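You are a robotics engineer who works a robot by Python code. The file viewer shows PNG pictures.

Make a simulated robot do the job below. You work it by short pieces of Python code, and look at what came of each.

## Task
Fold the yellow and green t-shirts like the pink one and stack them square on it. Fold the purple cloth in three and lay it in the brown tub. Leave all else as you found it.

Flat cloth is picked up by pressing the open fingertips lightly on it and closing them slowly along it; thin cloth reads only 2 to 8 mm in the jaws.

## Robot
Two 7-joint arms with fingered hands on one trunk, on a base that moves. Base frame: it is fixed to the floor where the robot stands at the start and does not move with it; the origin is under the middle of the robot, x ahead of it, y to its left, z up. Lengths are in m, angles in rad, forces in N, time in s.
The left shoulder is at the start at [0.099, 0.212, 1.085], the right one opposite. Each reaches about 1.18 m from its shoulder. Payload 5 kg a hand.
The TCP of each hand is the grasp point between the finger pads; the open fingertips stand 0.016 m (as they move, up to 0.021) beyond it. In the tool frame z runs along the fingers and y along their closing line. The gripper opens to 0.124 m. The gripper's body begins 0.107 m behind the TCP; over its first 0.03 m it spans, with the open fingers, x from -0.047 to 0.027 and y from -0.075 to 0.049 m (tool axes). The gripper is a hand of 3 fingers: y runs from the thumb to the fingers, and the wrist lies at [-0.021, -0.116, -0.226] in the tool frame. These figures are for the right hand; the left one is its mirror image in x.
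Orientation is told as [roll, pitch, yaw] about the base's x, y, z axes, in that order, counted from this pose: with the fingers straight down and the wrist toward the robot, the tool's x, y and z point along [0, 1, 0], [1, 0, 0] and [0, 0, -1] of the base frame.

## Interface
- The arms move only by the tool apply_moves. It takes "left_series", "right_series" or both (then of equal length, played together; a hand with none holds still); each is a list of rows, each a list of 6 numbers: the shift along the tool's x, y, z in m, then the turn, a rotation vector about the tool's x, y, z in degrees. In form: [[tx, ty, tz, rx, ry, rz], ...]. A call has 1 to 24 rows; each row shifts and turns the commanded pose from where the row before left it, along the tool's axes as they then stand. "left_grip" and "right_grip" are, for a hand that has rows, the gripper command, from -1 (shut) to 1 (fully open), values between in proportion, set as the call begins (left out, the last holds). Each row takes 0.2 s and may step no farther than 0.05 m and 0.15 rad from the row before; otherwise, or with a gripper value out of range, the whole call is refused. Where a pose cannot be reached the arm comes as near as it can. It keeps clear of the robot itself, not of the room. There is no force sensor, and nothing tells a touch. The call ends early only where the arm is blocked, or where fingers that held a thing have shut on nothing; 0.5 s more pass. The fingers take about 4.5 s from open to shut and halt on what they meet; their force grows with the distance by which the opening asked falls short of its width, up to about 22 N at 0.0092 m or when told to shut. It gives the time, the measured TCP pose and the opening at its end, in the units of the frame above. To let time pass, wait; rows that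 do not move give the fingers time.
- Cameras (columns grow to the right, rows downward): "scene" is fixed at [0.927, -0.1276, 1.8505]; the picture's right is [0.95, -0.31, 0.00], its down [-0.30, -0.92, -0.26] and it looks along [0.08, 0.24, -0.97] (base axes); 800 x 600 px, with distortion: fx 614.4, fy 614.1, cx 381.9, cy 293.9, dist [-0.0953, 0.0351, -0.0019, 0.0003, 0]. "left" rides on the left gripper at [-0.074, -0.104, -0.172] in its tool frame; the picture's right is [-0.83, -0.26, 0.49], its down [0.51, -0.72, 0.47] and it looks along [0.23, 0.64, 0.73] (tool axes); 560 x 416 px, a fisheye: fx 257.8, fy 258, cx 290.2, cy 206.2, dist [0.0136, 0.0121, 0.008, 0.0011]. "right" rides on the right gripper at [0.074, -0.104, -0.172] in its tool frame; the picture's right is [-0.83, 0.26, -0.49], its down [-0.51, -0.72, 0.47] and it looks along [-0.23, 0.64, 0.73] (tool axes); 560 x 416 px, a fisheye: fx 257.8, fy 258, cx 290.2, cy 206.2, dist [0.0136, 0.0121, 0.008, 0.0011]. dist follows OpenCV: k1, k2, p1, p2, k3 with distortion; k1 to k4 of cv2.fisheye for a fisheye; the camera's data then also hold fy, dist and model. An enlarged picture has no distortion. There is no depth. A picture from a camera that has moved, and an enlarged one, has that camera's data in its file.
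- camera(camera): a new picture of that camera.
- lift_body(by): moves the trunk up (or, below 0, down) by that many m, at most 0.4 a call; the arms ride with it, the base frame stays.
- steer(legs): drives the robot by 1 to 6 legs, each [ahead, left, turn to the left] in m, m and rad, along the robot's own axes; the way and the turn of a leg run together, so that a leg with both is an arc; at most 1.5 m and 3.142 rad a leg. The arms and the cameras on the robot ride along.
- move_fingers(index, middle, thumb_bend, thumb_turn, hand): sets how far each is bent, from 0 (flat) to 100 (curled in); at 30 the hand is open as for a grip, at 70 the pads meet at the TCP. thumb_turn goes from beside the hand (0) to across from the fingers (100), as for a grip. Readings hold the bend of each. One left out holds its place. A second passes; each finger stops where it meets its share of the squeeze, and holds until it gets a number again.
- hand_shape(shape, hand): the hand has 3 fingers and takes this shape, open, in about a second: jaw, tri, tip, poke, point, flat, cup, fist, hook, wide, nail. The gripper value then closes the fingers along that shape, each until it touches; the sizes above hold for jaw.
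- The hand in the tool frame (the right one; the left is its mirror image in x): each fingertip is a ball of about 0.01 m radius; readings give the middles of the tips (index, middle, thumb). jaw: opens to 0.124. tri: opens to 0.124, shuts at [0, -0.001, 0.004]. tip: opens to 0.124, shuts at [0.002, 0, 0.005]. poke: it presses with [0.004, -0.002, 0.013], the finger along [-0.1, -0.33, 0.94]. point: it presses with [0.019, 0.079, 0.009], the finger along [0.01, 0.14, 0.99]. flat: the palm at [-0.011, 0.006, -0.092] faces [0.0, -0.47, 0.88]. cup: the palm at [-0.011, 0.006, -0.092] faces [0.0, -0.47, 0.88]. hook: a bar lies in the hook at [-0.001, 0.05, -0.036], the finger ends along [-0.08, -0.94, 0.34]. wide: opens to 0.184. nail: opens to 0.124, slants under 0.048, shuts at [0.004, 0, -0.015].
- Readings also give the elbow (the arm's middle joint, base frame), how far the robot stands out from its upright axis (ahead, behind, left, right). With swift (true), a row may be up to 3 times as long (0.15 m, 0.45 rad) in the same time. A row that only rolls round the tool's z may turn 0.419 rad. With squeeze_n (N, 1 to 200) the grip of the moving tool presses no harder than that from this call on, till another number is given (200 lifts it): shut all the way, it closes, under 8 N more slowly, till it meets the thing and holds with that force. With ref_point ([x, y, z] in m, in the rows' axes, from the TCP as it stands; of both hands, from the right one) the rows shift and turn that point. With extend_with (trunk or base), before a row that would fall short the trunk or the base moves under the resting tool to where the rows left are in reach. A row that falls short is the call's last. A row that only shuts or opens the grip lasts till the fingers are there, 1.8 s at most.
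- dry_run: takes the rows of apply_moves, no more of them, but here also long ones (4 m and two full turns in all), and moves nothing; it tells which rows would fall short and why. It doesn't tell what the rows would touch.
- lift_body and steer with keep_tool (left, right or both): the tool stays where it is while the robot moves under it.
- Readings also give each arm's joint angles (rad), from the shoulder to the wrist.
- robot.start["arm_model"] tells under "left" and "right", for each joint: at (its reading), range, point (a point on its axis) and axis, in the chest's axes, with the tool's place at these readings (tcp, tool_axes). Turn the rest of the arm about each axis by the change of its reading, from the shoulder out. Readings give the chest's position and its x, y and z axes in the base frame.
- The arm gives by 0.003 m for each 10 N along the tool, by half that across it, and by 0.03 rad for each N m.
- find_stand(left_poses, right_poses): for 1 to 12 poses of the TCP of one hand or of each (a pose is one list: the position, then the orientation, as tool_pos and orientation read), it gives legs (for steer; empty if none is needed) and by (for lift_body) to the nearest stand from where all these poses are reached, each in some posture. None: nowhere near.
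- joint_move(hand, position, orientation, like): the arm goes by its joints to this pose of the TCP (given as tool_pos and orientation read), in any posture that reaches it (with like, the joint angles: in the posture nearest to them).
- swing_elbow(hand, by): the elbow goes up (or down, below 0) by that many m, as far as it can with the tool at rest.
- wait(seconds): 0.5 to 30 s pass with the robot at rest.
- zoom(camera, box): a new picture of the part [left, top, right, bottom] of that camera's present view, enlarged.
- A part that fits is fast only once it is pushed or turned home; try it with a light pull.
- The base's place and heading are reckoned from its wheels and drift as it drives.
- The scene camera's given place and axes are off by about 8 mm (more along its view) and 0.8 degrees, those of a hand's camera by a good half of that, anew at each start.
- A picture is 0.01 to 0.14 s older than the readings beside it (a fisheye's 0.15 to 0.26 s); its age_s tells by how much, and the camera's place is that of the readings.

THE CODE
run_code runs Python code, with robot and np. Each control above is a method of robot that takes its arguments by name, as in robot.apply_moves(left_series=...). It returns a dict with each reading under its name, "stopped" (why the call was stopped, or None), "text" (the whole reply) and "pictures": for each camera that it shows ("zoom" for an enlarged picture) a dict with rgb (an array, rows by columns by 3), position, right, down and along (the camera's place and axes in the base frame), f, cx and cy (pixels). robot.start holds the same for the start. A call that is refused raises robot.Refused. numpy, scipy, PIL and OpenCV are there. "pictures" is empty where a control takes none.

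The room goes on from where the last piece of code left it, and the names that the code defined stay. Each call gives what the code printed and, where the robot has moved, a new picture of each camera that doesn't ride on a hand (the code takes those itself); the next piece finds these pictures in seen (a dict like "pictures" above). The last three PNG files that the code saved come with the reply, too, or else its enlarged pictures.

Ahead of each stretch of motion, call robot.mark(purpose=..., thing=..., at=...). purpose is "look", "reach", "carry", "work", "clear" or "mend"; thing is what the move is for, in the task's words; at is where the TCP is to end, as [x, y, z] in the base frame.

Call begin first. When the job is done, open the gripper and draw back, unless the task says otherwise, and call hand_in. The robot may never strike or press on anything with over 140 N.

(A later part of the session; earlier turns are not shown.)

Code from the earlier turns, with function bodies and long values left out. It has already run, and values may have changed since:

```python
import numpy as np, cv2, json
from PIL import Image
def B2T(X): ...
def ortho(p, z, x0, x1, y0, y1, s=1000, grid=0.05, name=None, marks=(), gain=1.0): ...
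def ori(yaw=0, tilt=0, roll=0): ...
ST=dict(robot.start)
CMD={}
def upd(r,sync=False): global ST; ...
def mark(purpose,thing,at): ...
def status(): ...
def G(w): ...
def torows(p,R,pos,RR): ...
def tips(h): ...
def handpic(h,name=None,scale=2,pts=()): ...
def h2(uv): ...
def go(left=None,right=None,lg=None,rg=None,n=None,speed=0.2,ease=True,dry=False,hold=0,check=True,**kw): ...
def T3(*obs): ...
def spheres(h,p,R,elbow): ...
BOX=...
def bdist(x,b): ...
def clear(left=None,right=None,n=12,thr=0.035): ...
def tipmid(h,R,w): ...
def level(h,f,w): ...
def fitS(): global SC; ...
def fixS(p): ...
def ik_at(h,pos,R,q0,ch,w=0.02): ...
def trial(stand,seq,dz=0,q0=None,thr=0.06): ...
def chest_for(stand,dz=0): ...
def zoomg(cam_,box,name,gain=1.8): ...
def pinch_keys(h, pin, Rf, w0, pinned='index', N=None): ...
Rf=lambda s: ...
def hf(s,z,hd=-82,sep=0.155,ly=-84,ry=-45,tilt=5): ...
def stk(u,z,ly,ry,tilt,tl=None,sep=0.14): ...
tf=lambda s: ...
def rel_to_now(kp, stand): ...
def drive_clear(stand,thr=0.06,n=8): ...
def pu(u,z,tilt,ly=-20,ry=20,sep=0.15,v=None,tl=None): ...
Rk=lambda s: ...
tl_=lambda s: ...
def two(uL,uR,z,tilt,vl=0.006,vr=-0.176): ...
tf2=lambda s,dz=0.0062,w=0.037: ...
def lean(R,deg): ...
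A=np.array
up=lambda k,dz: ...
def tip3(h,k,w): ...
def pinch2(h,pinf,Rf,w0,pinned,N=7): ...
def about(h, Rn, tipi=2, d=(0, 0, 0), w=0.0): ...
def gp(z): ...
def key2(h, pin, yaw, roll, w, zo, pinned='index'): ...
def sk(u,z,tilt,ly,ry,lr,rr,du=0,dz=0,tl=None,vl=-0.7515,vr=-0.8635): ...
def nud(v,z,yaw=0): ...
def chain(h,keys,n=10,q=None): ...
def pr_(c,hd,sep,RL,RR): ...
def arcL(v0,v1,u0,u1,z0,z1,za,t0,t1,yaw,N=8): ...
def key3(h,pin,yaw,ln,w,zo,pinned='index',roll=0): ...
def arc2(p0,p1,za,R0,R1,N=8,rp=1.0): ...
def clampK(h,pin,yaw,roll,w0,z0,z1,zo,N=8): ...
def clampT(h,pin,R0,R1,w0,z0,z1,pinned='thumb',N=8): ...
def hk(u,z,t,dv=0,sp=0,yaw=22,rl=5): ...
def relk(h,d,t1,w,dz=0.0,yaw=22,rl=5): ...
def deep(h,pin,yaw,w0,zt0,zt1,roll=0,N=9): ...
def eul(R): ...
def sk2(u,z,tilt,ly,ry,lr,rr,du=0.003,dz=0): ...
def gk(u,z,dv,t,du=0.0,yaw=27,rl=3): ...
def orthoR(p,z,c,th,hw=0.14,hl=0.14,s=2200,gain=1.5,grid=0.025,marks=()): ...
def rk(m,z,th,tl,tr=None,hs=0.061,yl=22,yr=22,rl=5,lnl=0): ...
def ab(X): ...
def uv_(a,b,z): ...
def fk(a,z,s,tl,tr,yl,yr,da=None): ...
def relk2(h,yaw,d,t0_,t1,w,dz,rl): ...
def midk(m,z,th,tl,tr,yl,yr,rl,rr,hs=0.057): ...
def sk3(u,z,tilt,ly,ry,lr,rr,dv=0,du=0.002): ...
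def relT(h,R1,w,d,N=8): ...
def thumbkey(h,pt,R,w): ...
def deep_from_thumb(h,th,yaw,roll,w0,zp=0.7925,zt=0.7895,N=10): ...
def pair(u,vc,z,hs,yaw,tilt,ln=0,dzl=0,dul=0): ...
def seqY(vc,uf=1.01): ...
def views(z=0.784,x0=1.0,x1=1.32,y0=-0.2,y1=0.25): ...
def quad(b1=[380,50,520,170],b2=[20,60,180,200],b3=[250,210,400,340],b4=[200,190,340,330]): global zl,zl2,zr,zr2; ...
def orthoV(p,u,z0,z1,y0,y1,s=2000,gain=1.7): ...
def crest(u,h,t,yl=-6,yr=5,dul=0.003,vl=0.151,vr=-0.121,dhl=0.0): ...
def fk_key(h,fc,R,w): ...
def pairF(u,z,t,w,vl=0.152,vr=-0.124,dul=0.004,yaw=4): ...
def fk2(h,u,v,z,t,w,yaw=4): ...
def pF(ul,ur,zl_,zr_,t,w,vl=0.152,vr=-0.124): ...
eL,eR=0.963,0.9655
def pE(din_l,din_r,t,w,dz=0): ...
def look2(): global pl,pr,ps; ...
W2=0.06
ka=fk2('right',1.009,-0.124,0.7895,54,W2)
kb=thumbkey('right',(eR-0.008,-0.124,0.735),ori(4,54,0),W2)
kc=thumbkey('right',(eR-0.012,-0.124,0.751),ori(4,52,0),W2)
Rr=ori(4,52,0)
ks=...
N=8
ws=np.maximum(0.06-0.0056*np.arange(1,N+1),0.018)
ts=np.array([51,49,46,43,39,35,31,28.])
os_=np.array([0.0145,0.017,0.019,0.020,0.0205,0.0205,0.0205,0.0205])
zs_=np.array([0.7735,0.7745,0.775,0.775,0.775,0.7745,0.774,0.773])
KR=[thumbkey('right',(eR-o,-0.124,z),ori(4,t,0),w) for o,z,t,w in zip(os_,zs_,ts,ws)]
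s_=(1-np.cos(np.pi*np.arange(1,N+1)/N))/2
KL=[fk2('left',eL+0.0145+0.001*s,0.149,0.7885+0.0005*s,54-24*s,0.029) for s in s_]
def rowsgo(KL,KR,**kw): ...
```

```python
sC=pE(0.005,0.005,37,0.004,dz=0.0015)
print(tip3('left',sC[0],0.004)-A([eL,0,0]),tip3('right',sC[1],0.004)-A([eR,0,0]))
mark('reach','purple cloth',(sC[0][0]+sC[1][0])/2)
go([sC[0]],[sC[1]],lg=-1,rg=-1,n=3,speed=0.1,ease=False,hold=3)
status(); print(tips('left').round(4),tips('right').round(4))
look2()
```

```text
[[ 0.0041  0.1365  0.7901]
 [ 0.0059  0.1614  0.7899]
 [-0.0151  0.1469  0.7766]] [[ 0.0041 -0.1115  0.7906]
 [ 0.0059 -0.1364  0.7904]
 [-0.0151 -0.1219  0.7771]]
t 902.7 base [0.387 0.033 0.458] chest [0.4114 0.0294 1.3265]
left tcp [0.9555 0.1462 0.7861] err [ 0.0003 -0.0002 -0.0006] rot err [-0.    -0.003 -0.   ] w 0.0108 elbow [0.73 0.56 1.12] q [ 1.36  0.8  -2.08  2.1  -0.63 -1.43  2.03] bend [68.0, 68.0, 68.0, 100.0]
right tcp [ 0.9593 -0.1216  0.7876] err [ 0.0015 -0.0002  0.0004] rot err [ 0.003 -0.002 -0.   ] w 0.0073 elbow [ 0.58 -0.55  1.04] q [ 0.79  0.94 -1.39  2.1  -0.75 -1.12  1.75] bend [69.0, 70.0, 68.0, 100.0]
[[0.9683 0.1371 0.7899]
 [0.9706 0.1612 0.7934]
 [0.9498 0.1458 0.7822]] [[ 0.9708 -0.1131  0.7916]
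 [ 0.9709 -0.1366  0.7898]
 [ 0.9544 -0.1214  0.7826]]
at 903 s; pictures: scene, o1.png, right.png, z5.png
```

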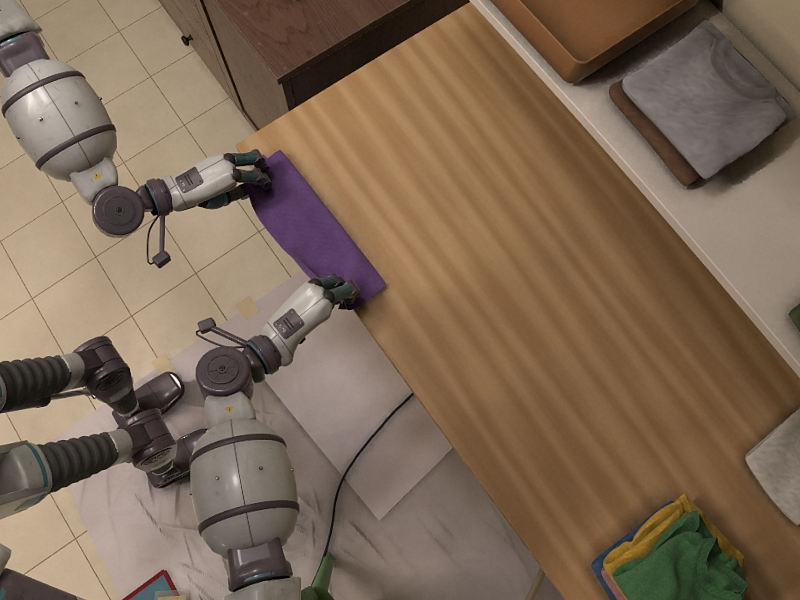

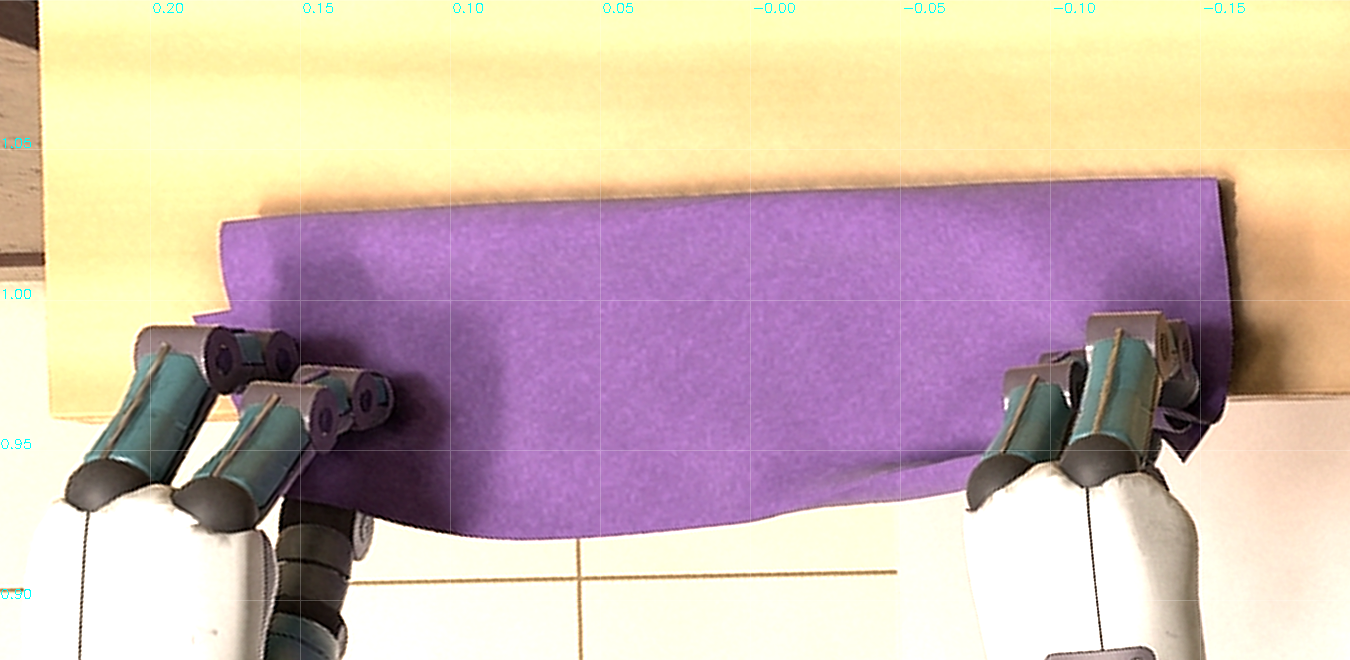

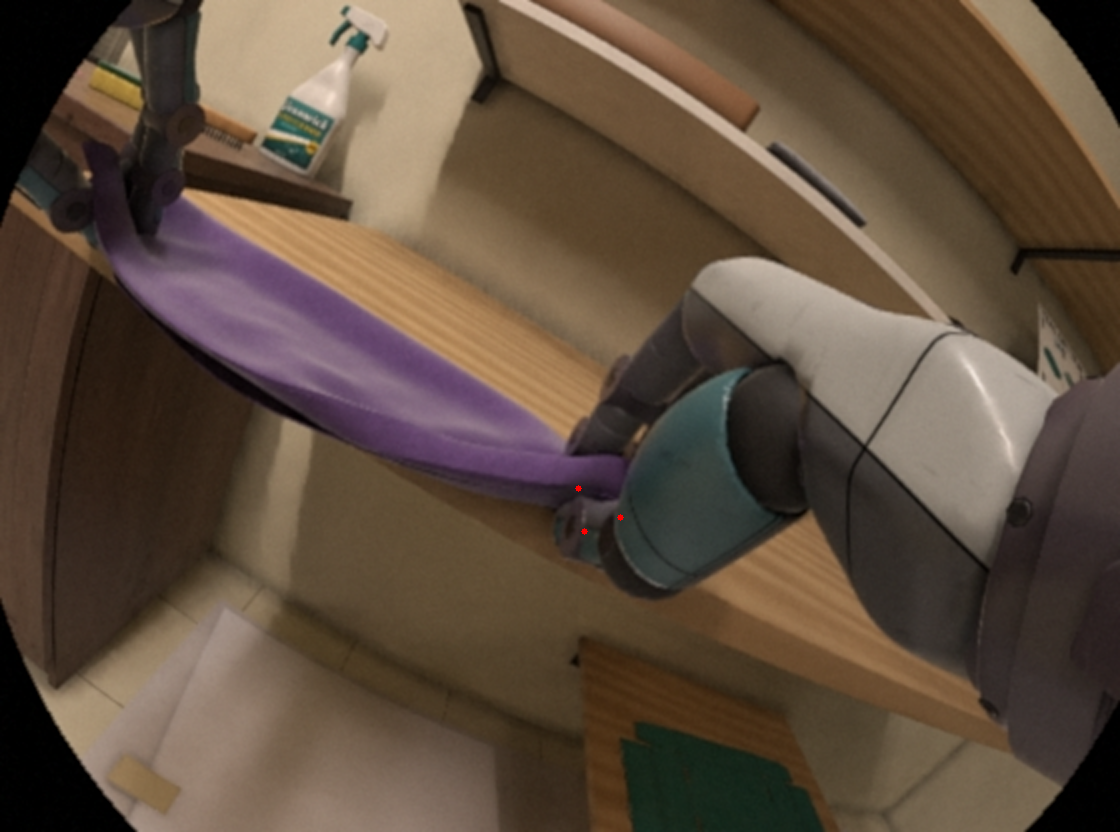

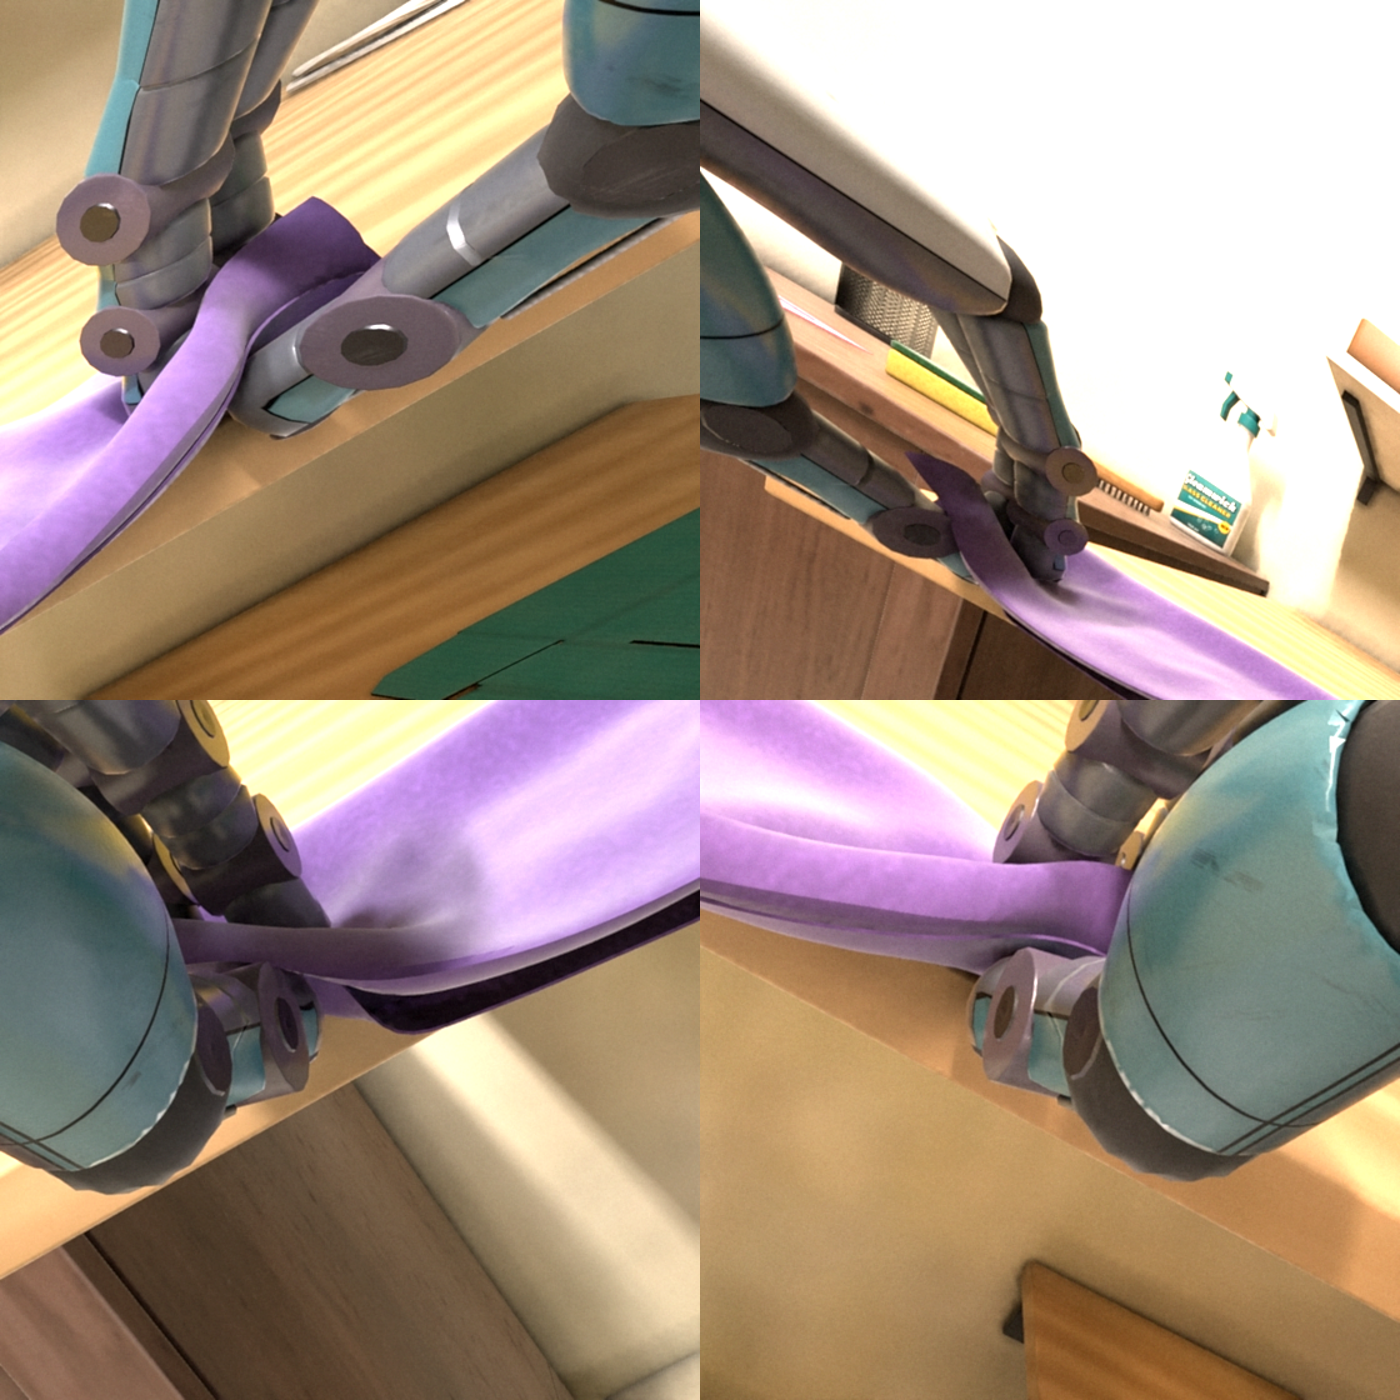

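```python
hsep=(CMD['left'][0][1]-CMD['right'][0][1])/2; print(hsep, CMD)
def pT(u,vc,z,t,du=0.0,hs=None,yaw=4):
    hs=hsep if hs is None else hs
    return (A([u+du,vc+hs,z]),ori(-yaw,t,0)),(A([u,vc-hs,z]),ori(yaw,t,0))
seq=[pT(1.0,0.012,0.93,30),pT(1.15,0.03,1.2,35),pT(1.30,0.045,1.28,35),pT(1.42,0.045,1.27,35),pT(1.51,0.045,1.22,30),pT(1.48,0.045,1.165,22),pT(1.43,0.045,1.135,10)]
for stand in [(0.387,0.033,0.46),(0.47,0.04,0),(0.55,0.04,0)]:
    trial(stand,seq,0)
print({k:v for k,v in ST.items() if 'stand' in k or 'trunk' in k or 'chest' in k})
```

```text
0.13385 {'left': (array([0.9552, 0.1463, 0.7867]), array([[ 0.0698,  0.7967,  0.6003],
       [ 0.9976, -0.0557, -0.042 ],
       [ 0.    ,  0.6018, -0.7986]])), 'right': (array([ 0.9577, -0.1213,  0.7872]), array([[-0.0698,  0.7967,  0.6003],
       [ 0.9976,  0.0557,  0.042 ],
       [ 0.    ,  0.6018, -0.7986]]))}
stand (0.387, 0.033, 0.46) 0
0  | l e0.000 q2 0.89 q4 2.30 q6 -1.35 elb [0.74 0.59 1.22] {} | r e0.000 q2 1.01 q4 2.31 q6 -1.20 elb [ 0.63 -0.57  1.11] {} (0.101, 'cam', 'cam')
1  | l e0.000 q2 0.92 q4 2.16 q6 -1.14 elb [0.74 0.6  1.36] {} | r e0.000 q2 0.88 q4 2.16 q6 -1.26 elb [ 0.74 -0.53  1.21] {} (0.102, 'cam', 'cam')
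2  | l e0.000 q2 0.77 q4 1.73 q6 -0.90 elb [0.79 0.55 1.4 ] {} | r e0.000 q2 0.68 q4 1.73 q6 -1.12 elb [ 0.82 -0.45  1.25] {} (0.102, 'cam', 'cam')
3  | l e0.000 q2 0.59 q4 1.32 q6 -0.70 elb [0.84 0.48 1.39] {} | r e0.000 q2 0.51 q4 1.32 q6 -0.91 elb [ 0.86 -0.39  1.26] {} (0.102, 'cam', 'cam')
4  | l e0.001 q2 0.36 q4 0.83 q6 -0.54 elb [0.89 0.38 1.36] {'upper': (0.055, 'wrist')} | r e0.000 q2 0.30 q4 0.84 q6 -0.73 elb [ 0.9  -0.29  1.28] {'upper': (0.055, 'wrist')} (0.101, 'cam', 'cam')
5  | l e0.000 q2 0.39 q4 0.89 q6 -0.63 elb [0.88 0.39 1.35] {'tub': (0.024, 'thumbbase')} | r e0.000 q2 0.33 q4 0.89 q6 -0.84 elb [ 0.89 -0.3   1.26] {'tub': (0.024, 'thumbbase'), 'shelfstack': (0.059, 'thumbbase')} (0.099, 'cam', 'cam')
6  | l e0.000 q2 0.42 q4 0.96 q6 -0.82 elb [0.88 0.4  1.35] {'tub': (0.008, 'thumbbase'), 'shelf': (0.058, 'thumbbase')} | r e0.000 q2 0.35 q4 0.96 q6 -1.05 elb [ 0.89 -0.32  1.26] {'tub': (0.008, 'thumbbase'), 'shelf': (0.058, 'thumbbase'), 'shelfstack': (0.051, 'thumbbase')} (0.095, 'cam', 'cam')
stand (0.47, 0.04, 0) 0
0  | l e0.000 q2 0.91 q4 2.45 q6 -1.52 elb [0.81 0.6  1.2 ] {} | r e0.006 q2 1.08 q4 2.46 q6 -1.28 elb [ 0.67 -0.58  1.11] {} (0.101, 'cam', 'cam')
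1  | l e0.000 q2 0.99 q4 2.37 q6 -1.30 elb [0.81 0.63 1.35] {} | r e0.000 q2 0.95 q4 2.36 q6 -1.38 elb [ 0.79 -0.55  1.2 ] {} (0.102, 'cam', 'cam')
2  | l e0.000 q2 0.88 q4 1.97 q6 -1.06 elb [0.84 0.59 1.38] {} | r e0.000 q2 0.76 q4 1.96 q6 -1.25 elb [ 0.87 -0.48  1.24] {} (0.102, 'cam', 'cam')
3  | l e0.000 q2 0.72 q4 1.62 q6 -0.87 elb [0.89 0.54 1.38] {} | r e0.000 q2 0.62 q4 1.61 q6 -1.05 elb [ 0.91 -0.43  1.24] {} (0.102, 'cam', 'cam')
4  | l e0.000 q2 0.56 q4 1.26 q6 -0.72 elb [0.94 0.47 1.36] {'upper': (0.055, 'wrist')} | r e0.000 q2 0.48 q4 1.25 q6 -0.91 elb [ 0.95 -0.37  1.25] {'upper': (0.055, 'wrist')} (0.101, 'cam', 'cam')
5  | l e0.000 q2 0.57 q4 1.30 q6 -0.77 elb [0.93 0.48 1.36] {'tub': (0.024, 'thumbbase')} | r e0.000 q2 0.50 q4 1.29 q6 -1.00 elb [ 0.94 -0.38  1.23] {'tub': (0.024, 'thumbbase'), 'shelfstack': (0.059, 'thumbbase')} (0.099, 'cam', 'cam')
6  | l e0.000 q2 0.59 q4 1.34 q6 -0.91 elb [0.93 0.48 1.36] {'tub': (0.008, 'thumbbase'), 'shelf': (0.058, 'thumbbase')} | r e0.000 q2 0.51 q4 1.33 q6 -1.18 elb [ 0.94 -0.38  1.23] {'tub': (0.008, 'thumbbase'), 'shelf': (0.058, 'thumbbase'), 'shelfstack': (0.051, 'thumbbase')} (0.095, 'cam', 'cam')
stand (0.55, 0.04, 0) 0
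0  | l e0.439 q2 0.91 q4 2.46 q6 -1.60 elb [0.82 0.6  1.09] {} | r e0.481 q2 1.05 q4 2.46 q6 -1.15 elb [ 0.64 -0.57  1.06] {} (0.101, 'cam', 'cam')
1  | l e0.321 q2 0.97 q4 2.46 q6 -1.50 elb [0.89 0.62 1.25] {} | r e0.319 q2 0.81 q4 2.46 q6 -1.59 elb [ 0.87 -0.51  1.11] {} (0.102, 'cam', 'cam')
2  | l e0.000 q2 0.91 q4 2.18 q6 -1.31 elb [0.91 0.61 1.27] {} | r e0.000 q2 0.68 q4 2.17 q6 -1.47 elb [ 0.94 -0.46  1.14] {} (0.102, 'cam', 'cam')
3  | l e0.000 q2 0.79 q4 1.86 q6 -1.13 elb [0.95 0.56 1.27] {} | r e0.000 q2 0.59 q4 1.85 q6 -1.27 elb [ 0.97 -0.42  1.15] {} (0.102, 'cam', 'cam')
4  | l e0.000 q2 0.66 q4 1.56 q6 -0.99 elb [0.99 0.52 1.26] {'upper': (0.055, 'wrist')} | r e0.000 q2 0.49 q4 1.55 q6 -1.13 elb [ 1.   -0.38  1.16] {'upper': (0.055, 'wrist')} (0.101, 'cam', 'cam')
5  | l e0.000 q2 0.68 q4 1.59 q6 -1.06 elb [0.98 0.52 1.25] {'tub': (0.024, 'thumbbase')} | r e0.000 q2 0.51 q4 1.58 q6 -1.23 elb [ 0.99 -0.39  1.14] {'tub': (0.024, 'thumbbase'), 'shelfstack': (0.059, 'thumbbase')} (0.099, 'cam', 'cam')
6  | l e0.000 q2 0.70 q4 1.62 q6 -1.21 elb [0.98 0.53 1.25] {'tub': (0.008, 'thumbbase'), 'shelf': (0.058, 'thumbbase')} | r e0.000 q2 0.52 q4 1.62 q6 -1.41 elb [ 0.98 -0.39  1.15] {'tub': (0.008, 'thumbbase'), 'shelf': (0.058, 'thumbbase'), 'shelfstack': (0.051, 'thumbbase')} (0.095, 'cam', 'cam')
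{'trunk travel left (down, up)': [-0.506, 0.058], 'stands out': [0.61, 0.26, 0.62, 0.66], 'chest position': [0.3842, 0.1501, 1.3265], 'chest axes': [[0.9043, 0.2847, -0.318], [-0.3004, 0.9538, -0.0001], [0.3033, 0.0956, 0.9481]]}
at 903 s; pictures: none, as the robot has not moved
```

```python
vc0=(CMD['left'][0][1]+CMD['right'][0][1])/2
seq=[pT(0.958,vc0,0.81,37,du=-0.002),pT(0.985,vc0,0.89,35,du=-0.001),pT(1.06,0.025,1.08,33),pT(1.15,0.04,1.24,30),pT(1.23,0.045,1.30,28)]
KL=[s[0] for s in seq];KR=[s[1] for s in seq]
clear(KL,KR,n=20); go(KL,KR,speed=0.16,dry=True)
```

```text
left end q [ 2.19  0.83 -1.69  1.86  0.76 -1.04  1.23] elbow [0.76 0.57 1.42]
right end q [ 1.7   0.71 -1.04  1.86  0.6  -1.32  0.94] elbow [ 0.81 -0.47  1.26]
clear N 20 {}
N 19 ['every row is in reach']
at 903 s; pictures: scene
```

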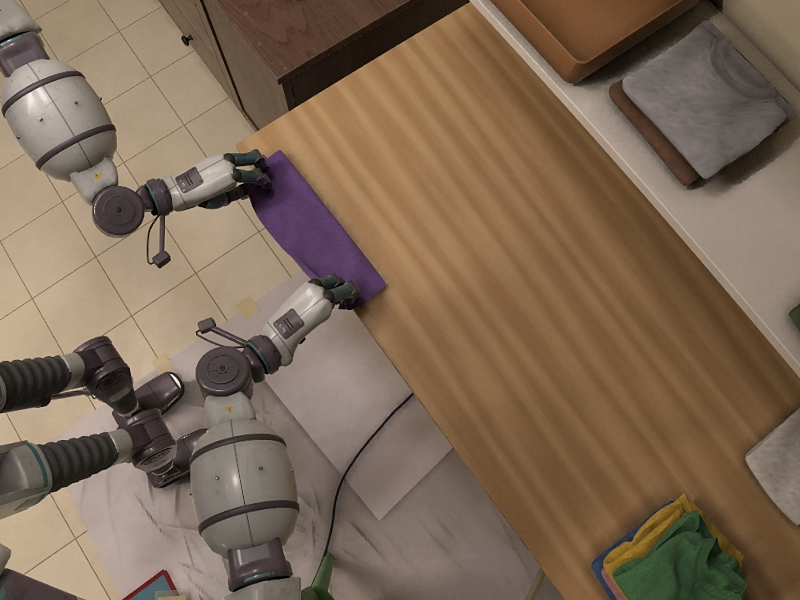

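```python
mark('carry','purple cloth',(1.43,0.045,1.135))
go(KL,KR,n=24,speed=0.16)
status()
pl=handpic('left');pr=handpic('right')
print(B2T(pl['position']),B2T(pr['position']))
```

```text
t 908.2 base [0.387 0.033 0.458] chest [0.4124 0.0291 1.3263]
left tcp [1.2306 0.1781 1.2996] err [ 0.0006 -0.0008 -0.0004] rot err [-0.002 -0.003  0.002] w 0.0073 elbow [0.76 0.57 1.42] q [ 2.2   0.83 -1.7   1.86  0.76 -1.03  1.25] bend [68.0, 68.0, 72.0, 100.0]
right tcp [ 1.2308 -0.0892  1.2986] err [ 0.0008 -0.0004 -0.0014] rot err [ 0.004 -0.001 -0.002] w 0.0018 elbow [ 0.81 -0.47  1.26] q [ 1.7   0.71 -1.04  1.86  0.6  -1.32  0.95] bend [68.0, 71.0, 71.0, 100.0]
[1.0532 0.117  1.4016] [ 1.0538 -0.0279  1.4   ]
at 909 s; pictures: scene, left.png, right.png
```

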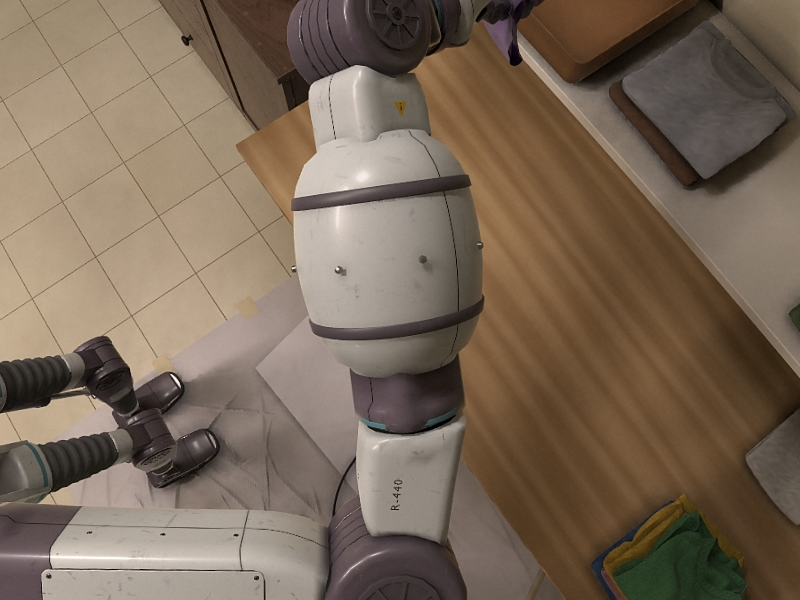

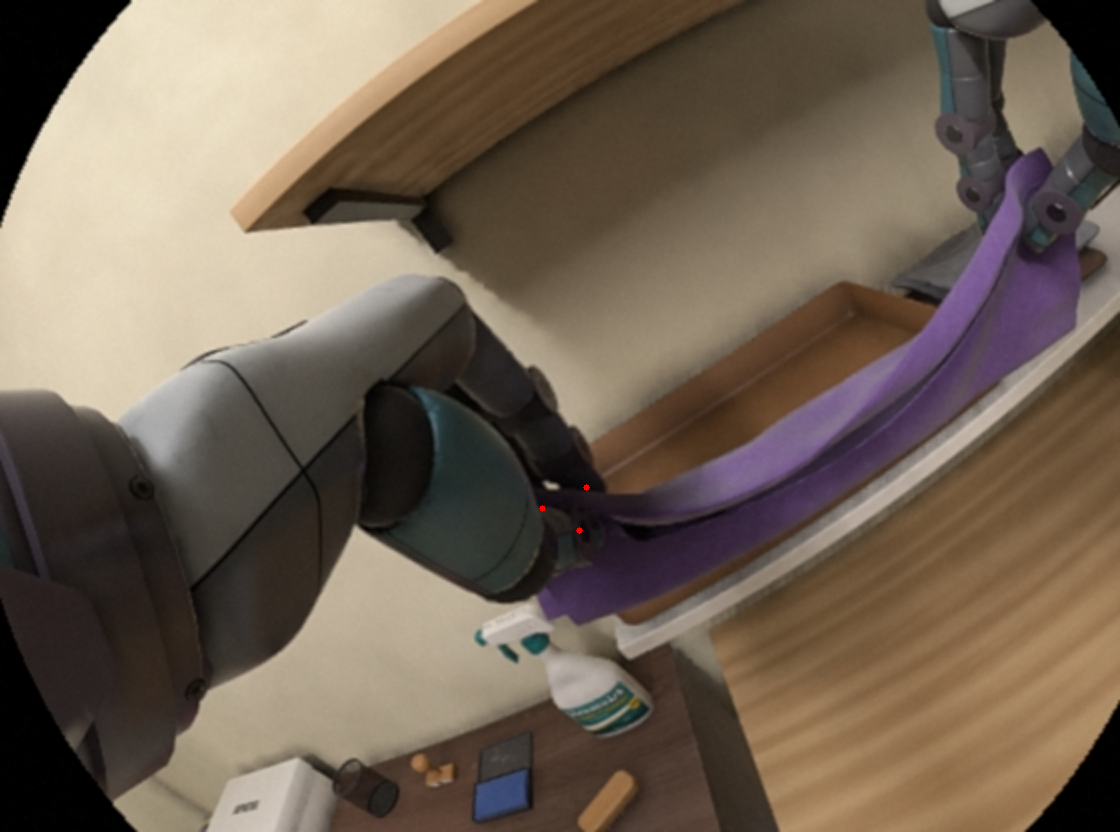

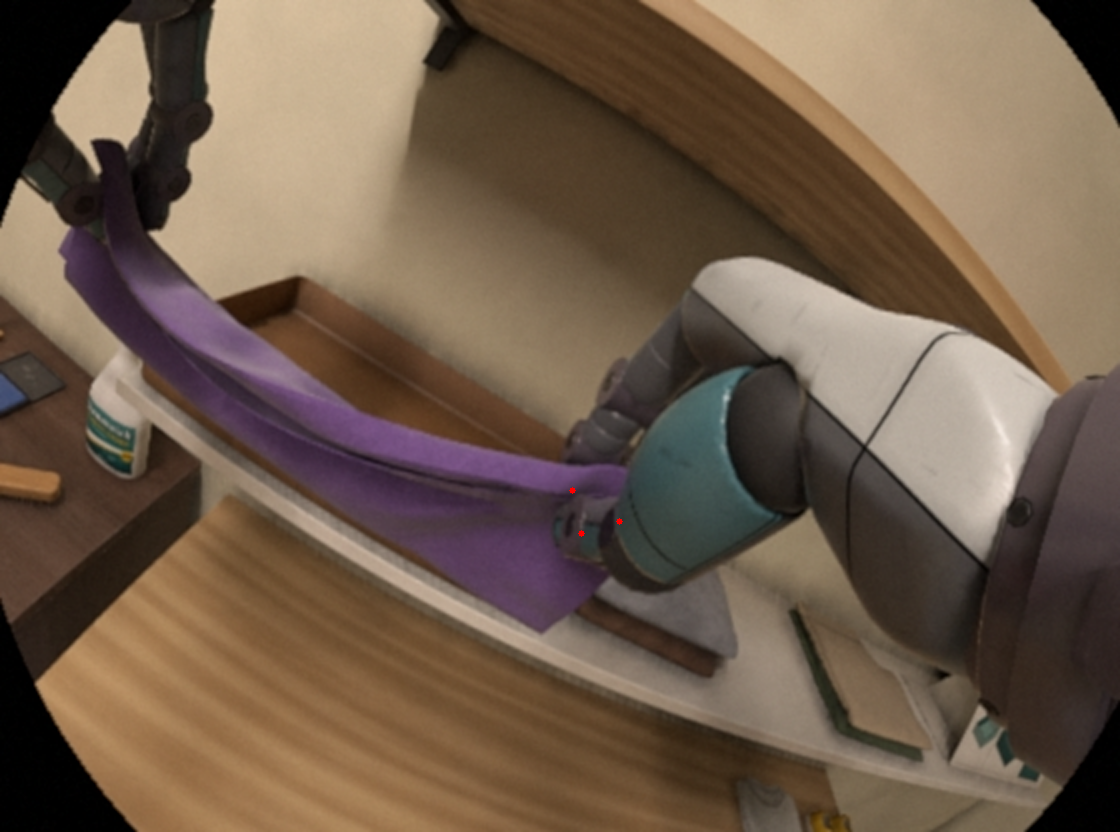

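```python
zl=robot.zoom(camera='left',box=[280,90,540,340])['pictures']['zoom']
zr=robot.zoom(camera='right',box=[40,110,330,330])['pictures']['zoom']
zs=fixS(robot.zoom(camera='scene',box=[460,0,720,130])['pictures']['zoom'])
rows_=[]
for z in (1.16,1.113):
    rows_.append(np.hstack([ortho(p,z,1.28,1.62,-0.2,0.3,s=1300,grid=0.05,gain=1.7) for p in (zl,zr,zs)]))
Image.fromarray(np.vstack(rows_)).save('e1.png')
Image.fromarray(np.clip(zs['rgb']*1.7,0,255).astype(np.uint8)).save('z1.png')
print(zs['rgb'].shape)
```

```text
(602, 800, 3)
at 909 s; pictures: e1.png, z1.png
```

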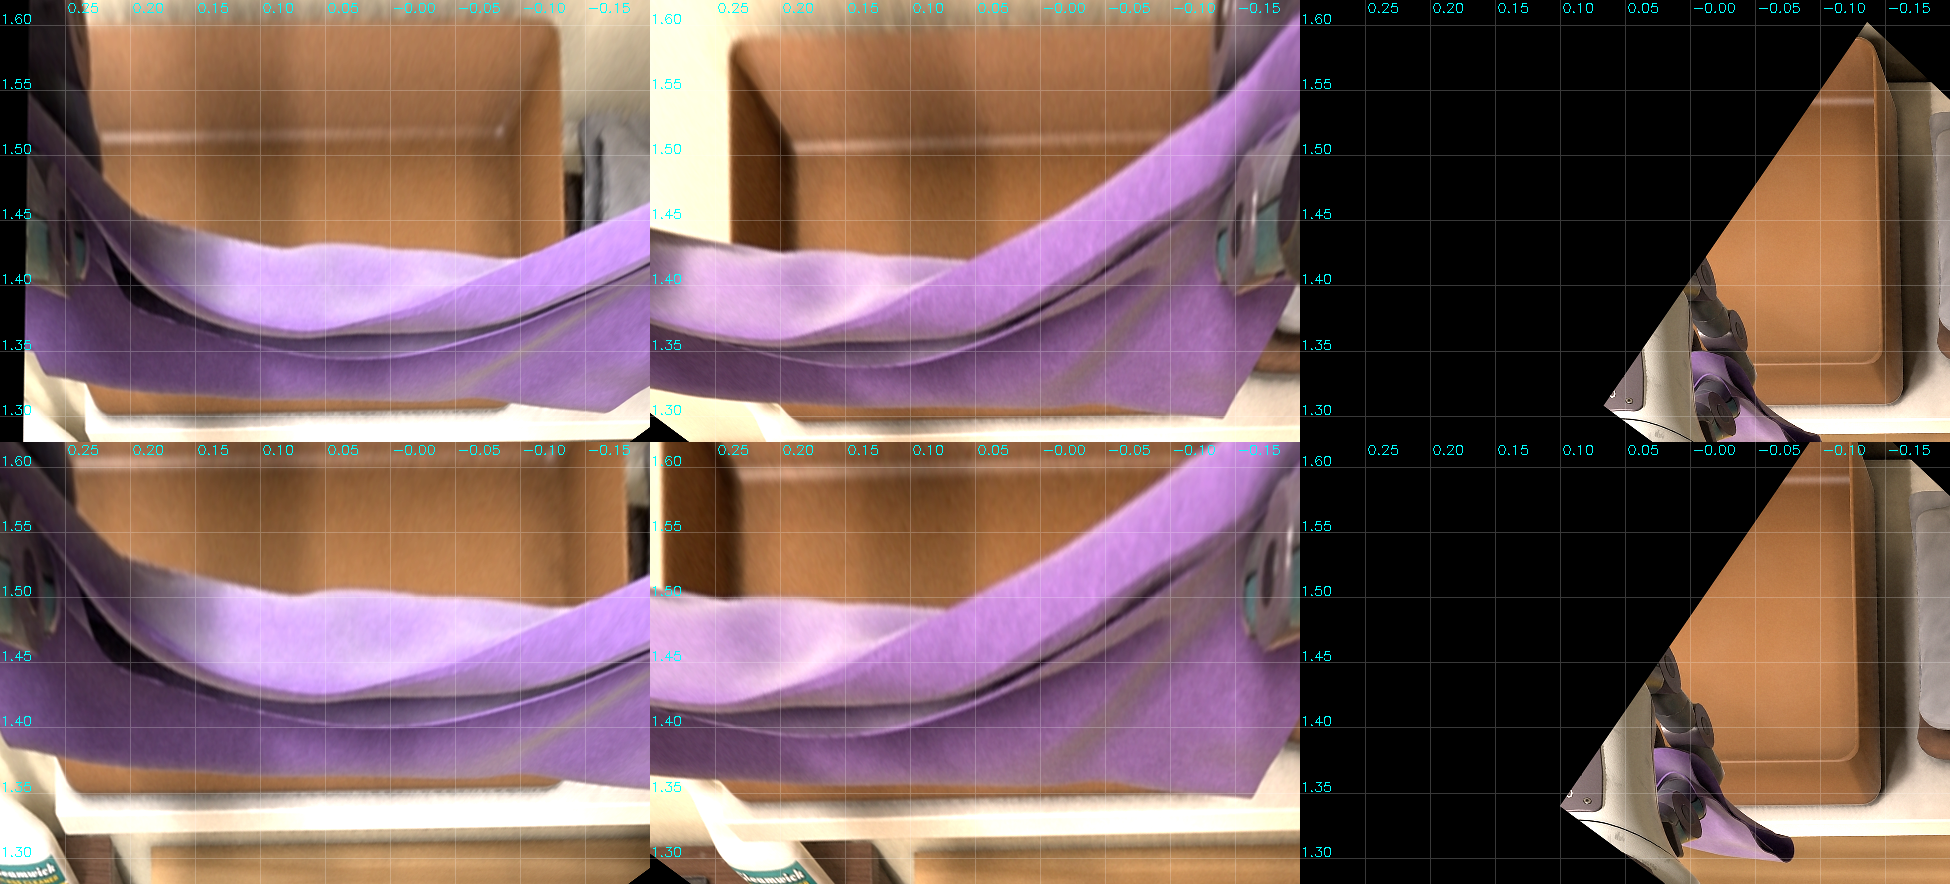

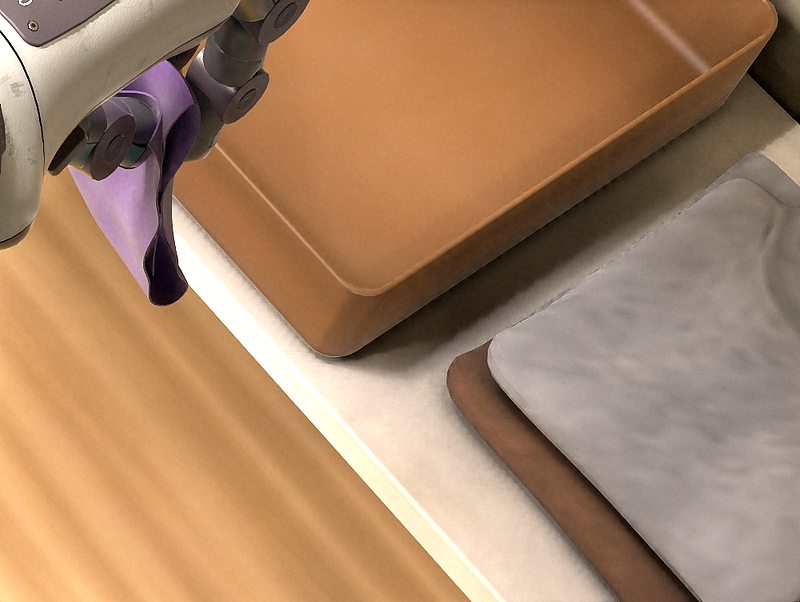

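```python
print('far right corner of strip',T3((pr,(542/2,632/2)),(pl,(1073/2,328/2))))
pts=[(1.31,v,1.47) for v in np.arange(-0.3,0.31,0.05)]+[(1.59,v,1.47) for v in np.arange(-0.3,0.31,0.05)]+[(1.338,v,1.108) for v in np.arange(-0.3,0.26,0.05)]
pl=handpic('left',pts=pts);pr=handpic('right',pts=pts)
BOX.pop('tub',None)
BOX.update(tubF=([1.338,-0.15,1.11],[1.355,0.25,1.163]),tubB=([1.585,-0.15,1.11],[1.6,0.25,1.163]),tubL=([1.34,0.235,1.11],[1.6,0.25,1.163]),tubR=([1.34,-0.15,1.11],[1.6,-0.137,1.163]))
VC=0.046
seq=[pT(1.35,VC,1.288,30),pT(1.46,VC,1.262,31),pT(1.53,VC,1.215,30),pT(1.52,VC,1.18,28),pT(1.495,VC,1.15,24),pT(1.47,VC,1.128,20)]
KL=[s[0] for s in seq];KR=[s[1] for s in seq]
clear(KL,KR,n=24,thr=0.05); go(KL,KR,speed=0.12,dry=True)
```

```text
far right corner of strip (array([ 1.2634, -0.124 ,  1.1959]), [0.0002, 0.0002])
left end q [ 1.95  0.4  -1.75  0.92  1.06 -0.63  0.8 ] elbow [0.88 0.4  1.34]
right end q [ 1.69  0.34 -1.13  0.92  0.69 -0.86  0.59] elbow [ 0.89 -0.31  1.24]
clear N 24 {('left', 'wrist', 'upper'): (0.033, 13), ('left', 'knuckle', 'wall'): (0.044, 16), ('left', 'thumbbase', 'tubL'): (0.027, 23), ('left', 'palm', 'tubL'): (0.034, 23), ('left', 'thumbbase', 'tubF'): (0.021, 23), ('left', 'palm', 'tubF'): (0.037, 23), ('left', 'thumbbase', 'shelf'): (0.04, 23), ('left', 'knuckle', 'tubL'): (0.049, 23), ('right', 'wrist', 'upper'): (0.033, 13), ('right', 'knuckle', 'wall'): (0.044, 16), ('right', 'thumbbase', 'tubR'): (0.021, 23), ('right', 'palm', 'tubR'): (0.031, 23), ('right', 'thumbbase', 'tubF'): (0.021, 23), ('right', 'thumbbase', 'shelfstack'): (0.044, 23), ('right', 'palm', 'shelfstack'): (0.046, 23), ('right', 'palm', 'tubF'): (0.037, 23), ('right', 'thumbbase', 'shelf'): (0.04, 23), ('right', 'knuckle', 'tubR'): (0.046, 23)}
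N 21 ['every row is in reach']
at 909 s; pictures: scene, left.png, right.png
```

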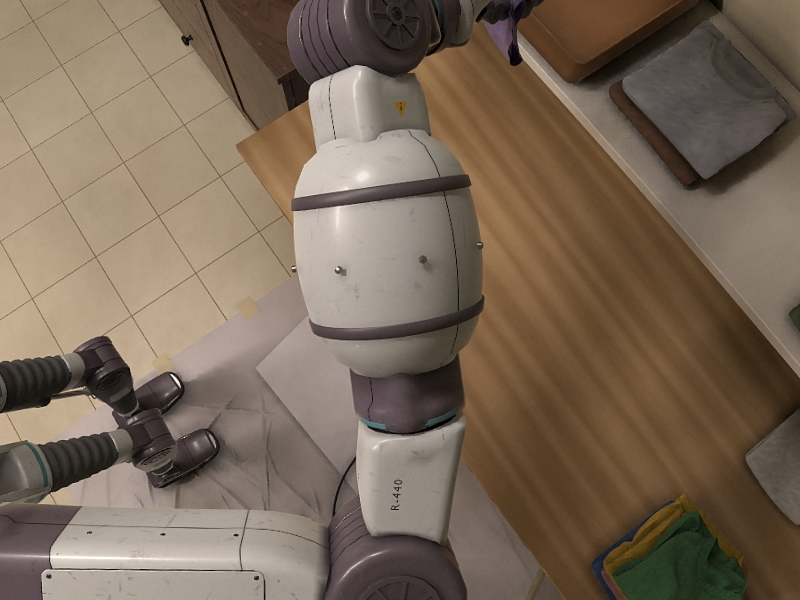

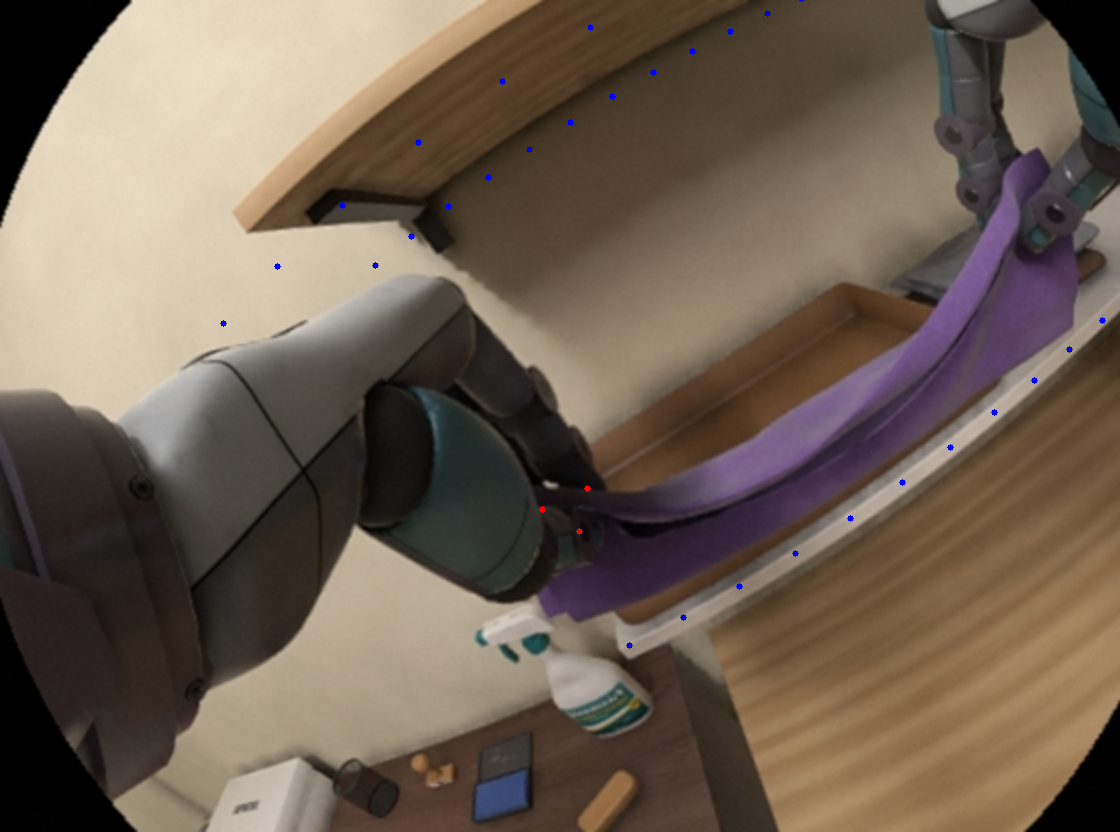

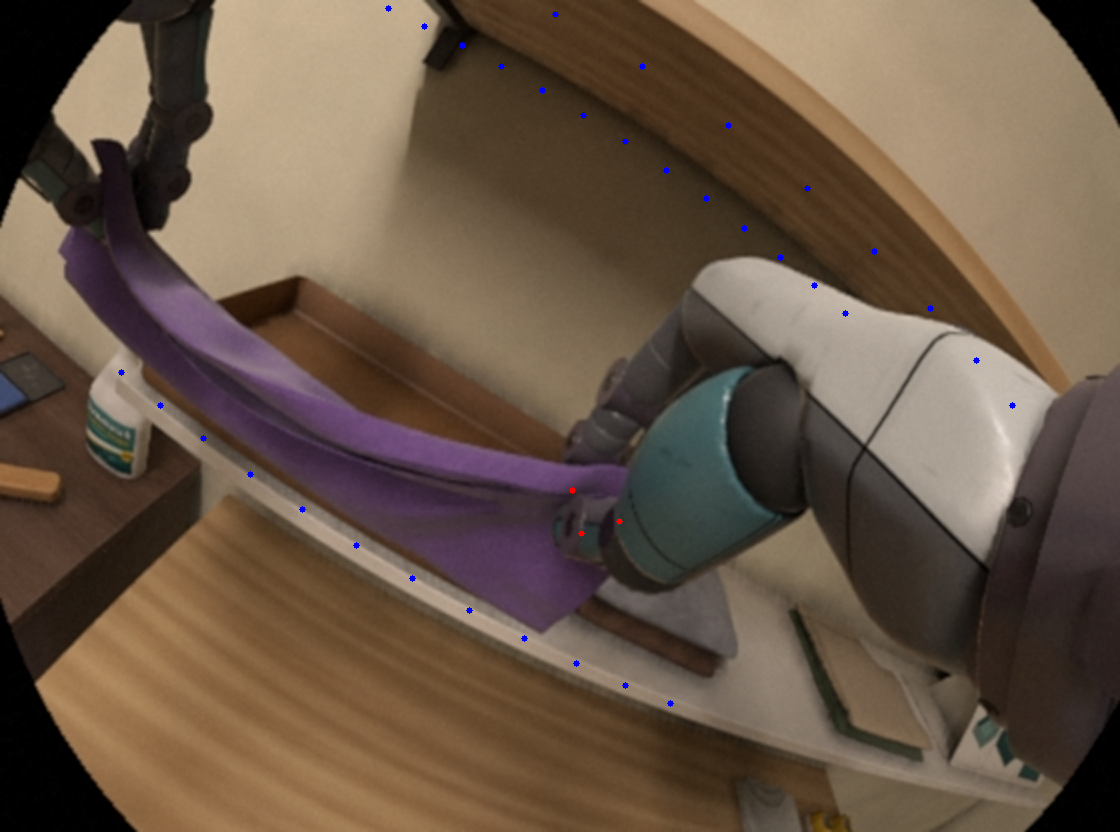

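```python
BOX['upper']=([1.31,-2,1.49],[1.6,0.3,1.54])
seq=[pT(1.35,VC,1.295,30),pT(1.46,VC,1.272,31),pT(1.53,VC,1.225,31),pT(1.528,VC,1.198,30),pT(1.503,VC,1.175,28),pT(1.482,VC,1.152,25)]
KL=[s[0] for s in seq];KR=[s[1] for s in seq]
clear(KL,KR,n=24,thr=0.04)
mark('carry','purple cloth',(1.47,VC,1.125))
go(KL,KR,n=24,speed=0.14)
status(); print(tips('left').round(4),tips('right').round(4))
pl=handpic('left');pr=handpic('right')
zs=fixS(zoomg('scene',[460,0,720,130],'z1',1.7))
```

```text
left end q [ 1.95  0.41 -1.74  0.94  0.94 -0.58  0.89] elbow [0.88 0.4  1.34]
right end q [ 1.69  0.34 -1.12  0.94  0.62 -0.8   0.64] elbow [ 0.89 -0.31  1.24]
clear N 24 {('left', 'thumbbase', 'tubL'): (0.034, 23), ('left', 'thumbbase', 'tubF'): (0.036, 23), ('right', 'thumbbase', 'tubR'): (0.029, 23), ('right', 'thumbbase', 'tubF'): (0.036, 23)}
t 914.0 base [0.387 0.033 0.458] chest [0.4116 0.0294 1.3269]
left tcp [1.4824 0.1798 1.1523] err [ 0.0004 -0.      0.0003] rot err [-0.    -0.002  0.001] w 0.0073 elbow [0.88 0.4  1.34] q [ 1.95  0.4  -1.74  0.93  0.94 -0.58  0.89] bend [68.0, 68.0, 72.0, 100.0]
right tcp [ 1.4826 -0.0886  1.1513] err [ 0.0006 -0.0008 -0.0007] rot err [ 0.002 -0.004  0.   ] w 0.0018 elbow [ 0.89 -0.31  1.24] q [ 1.69  0.34 -1.12  0.93  0.62 -0.79  0.64] bend [68.0, 71.0, 71.0, 100.0]
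[[1.4953 0.1711 1.1533]
 [1.4983 0.1938 1.1544]
 [1.477  0.1799 1.1488]] [[ 1.4938 -0.078   1.1512]
 [ 1.4911 -0.1027  1.1516]
 [ 1.4773 -0.0882  1.1458]]
at 914 s; pictures: scene, left.png, right.png, z1.png
```

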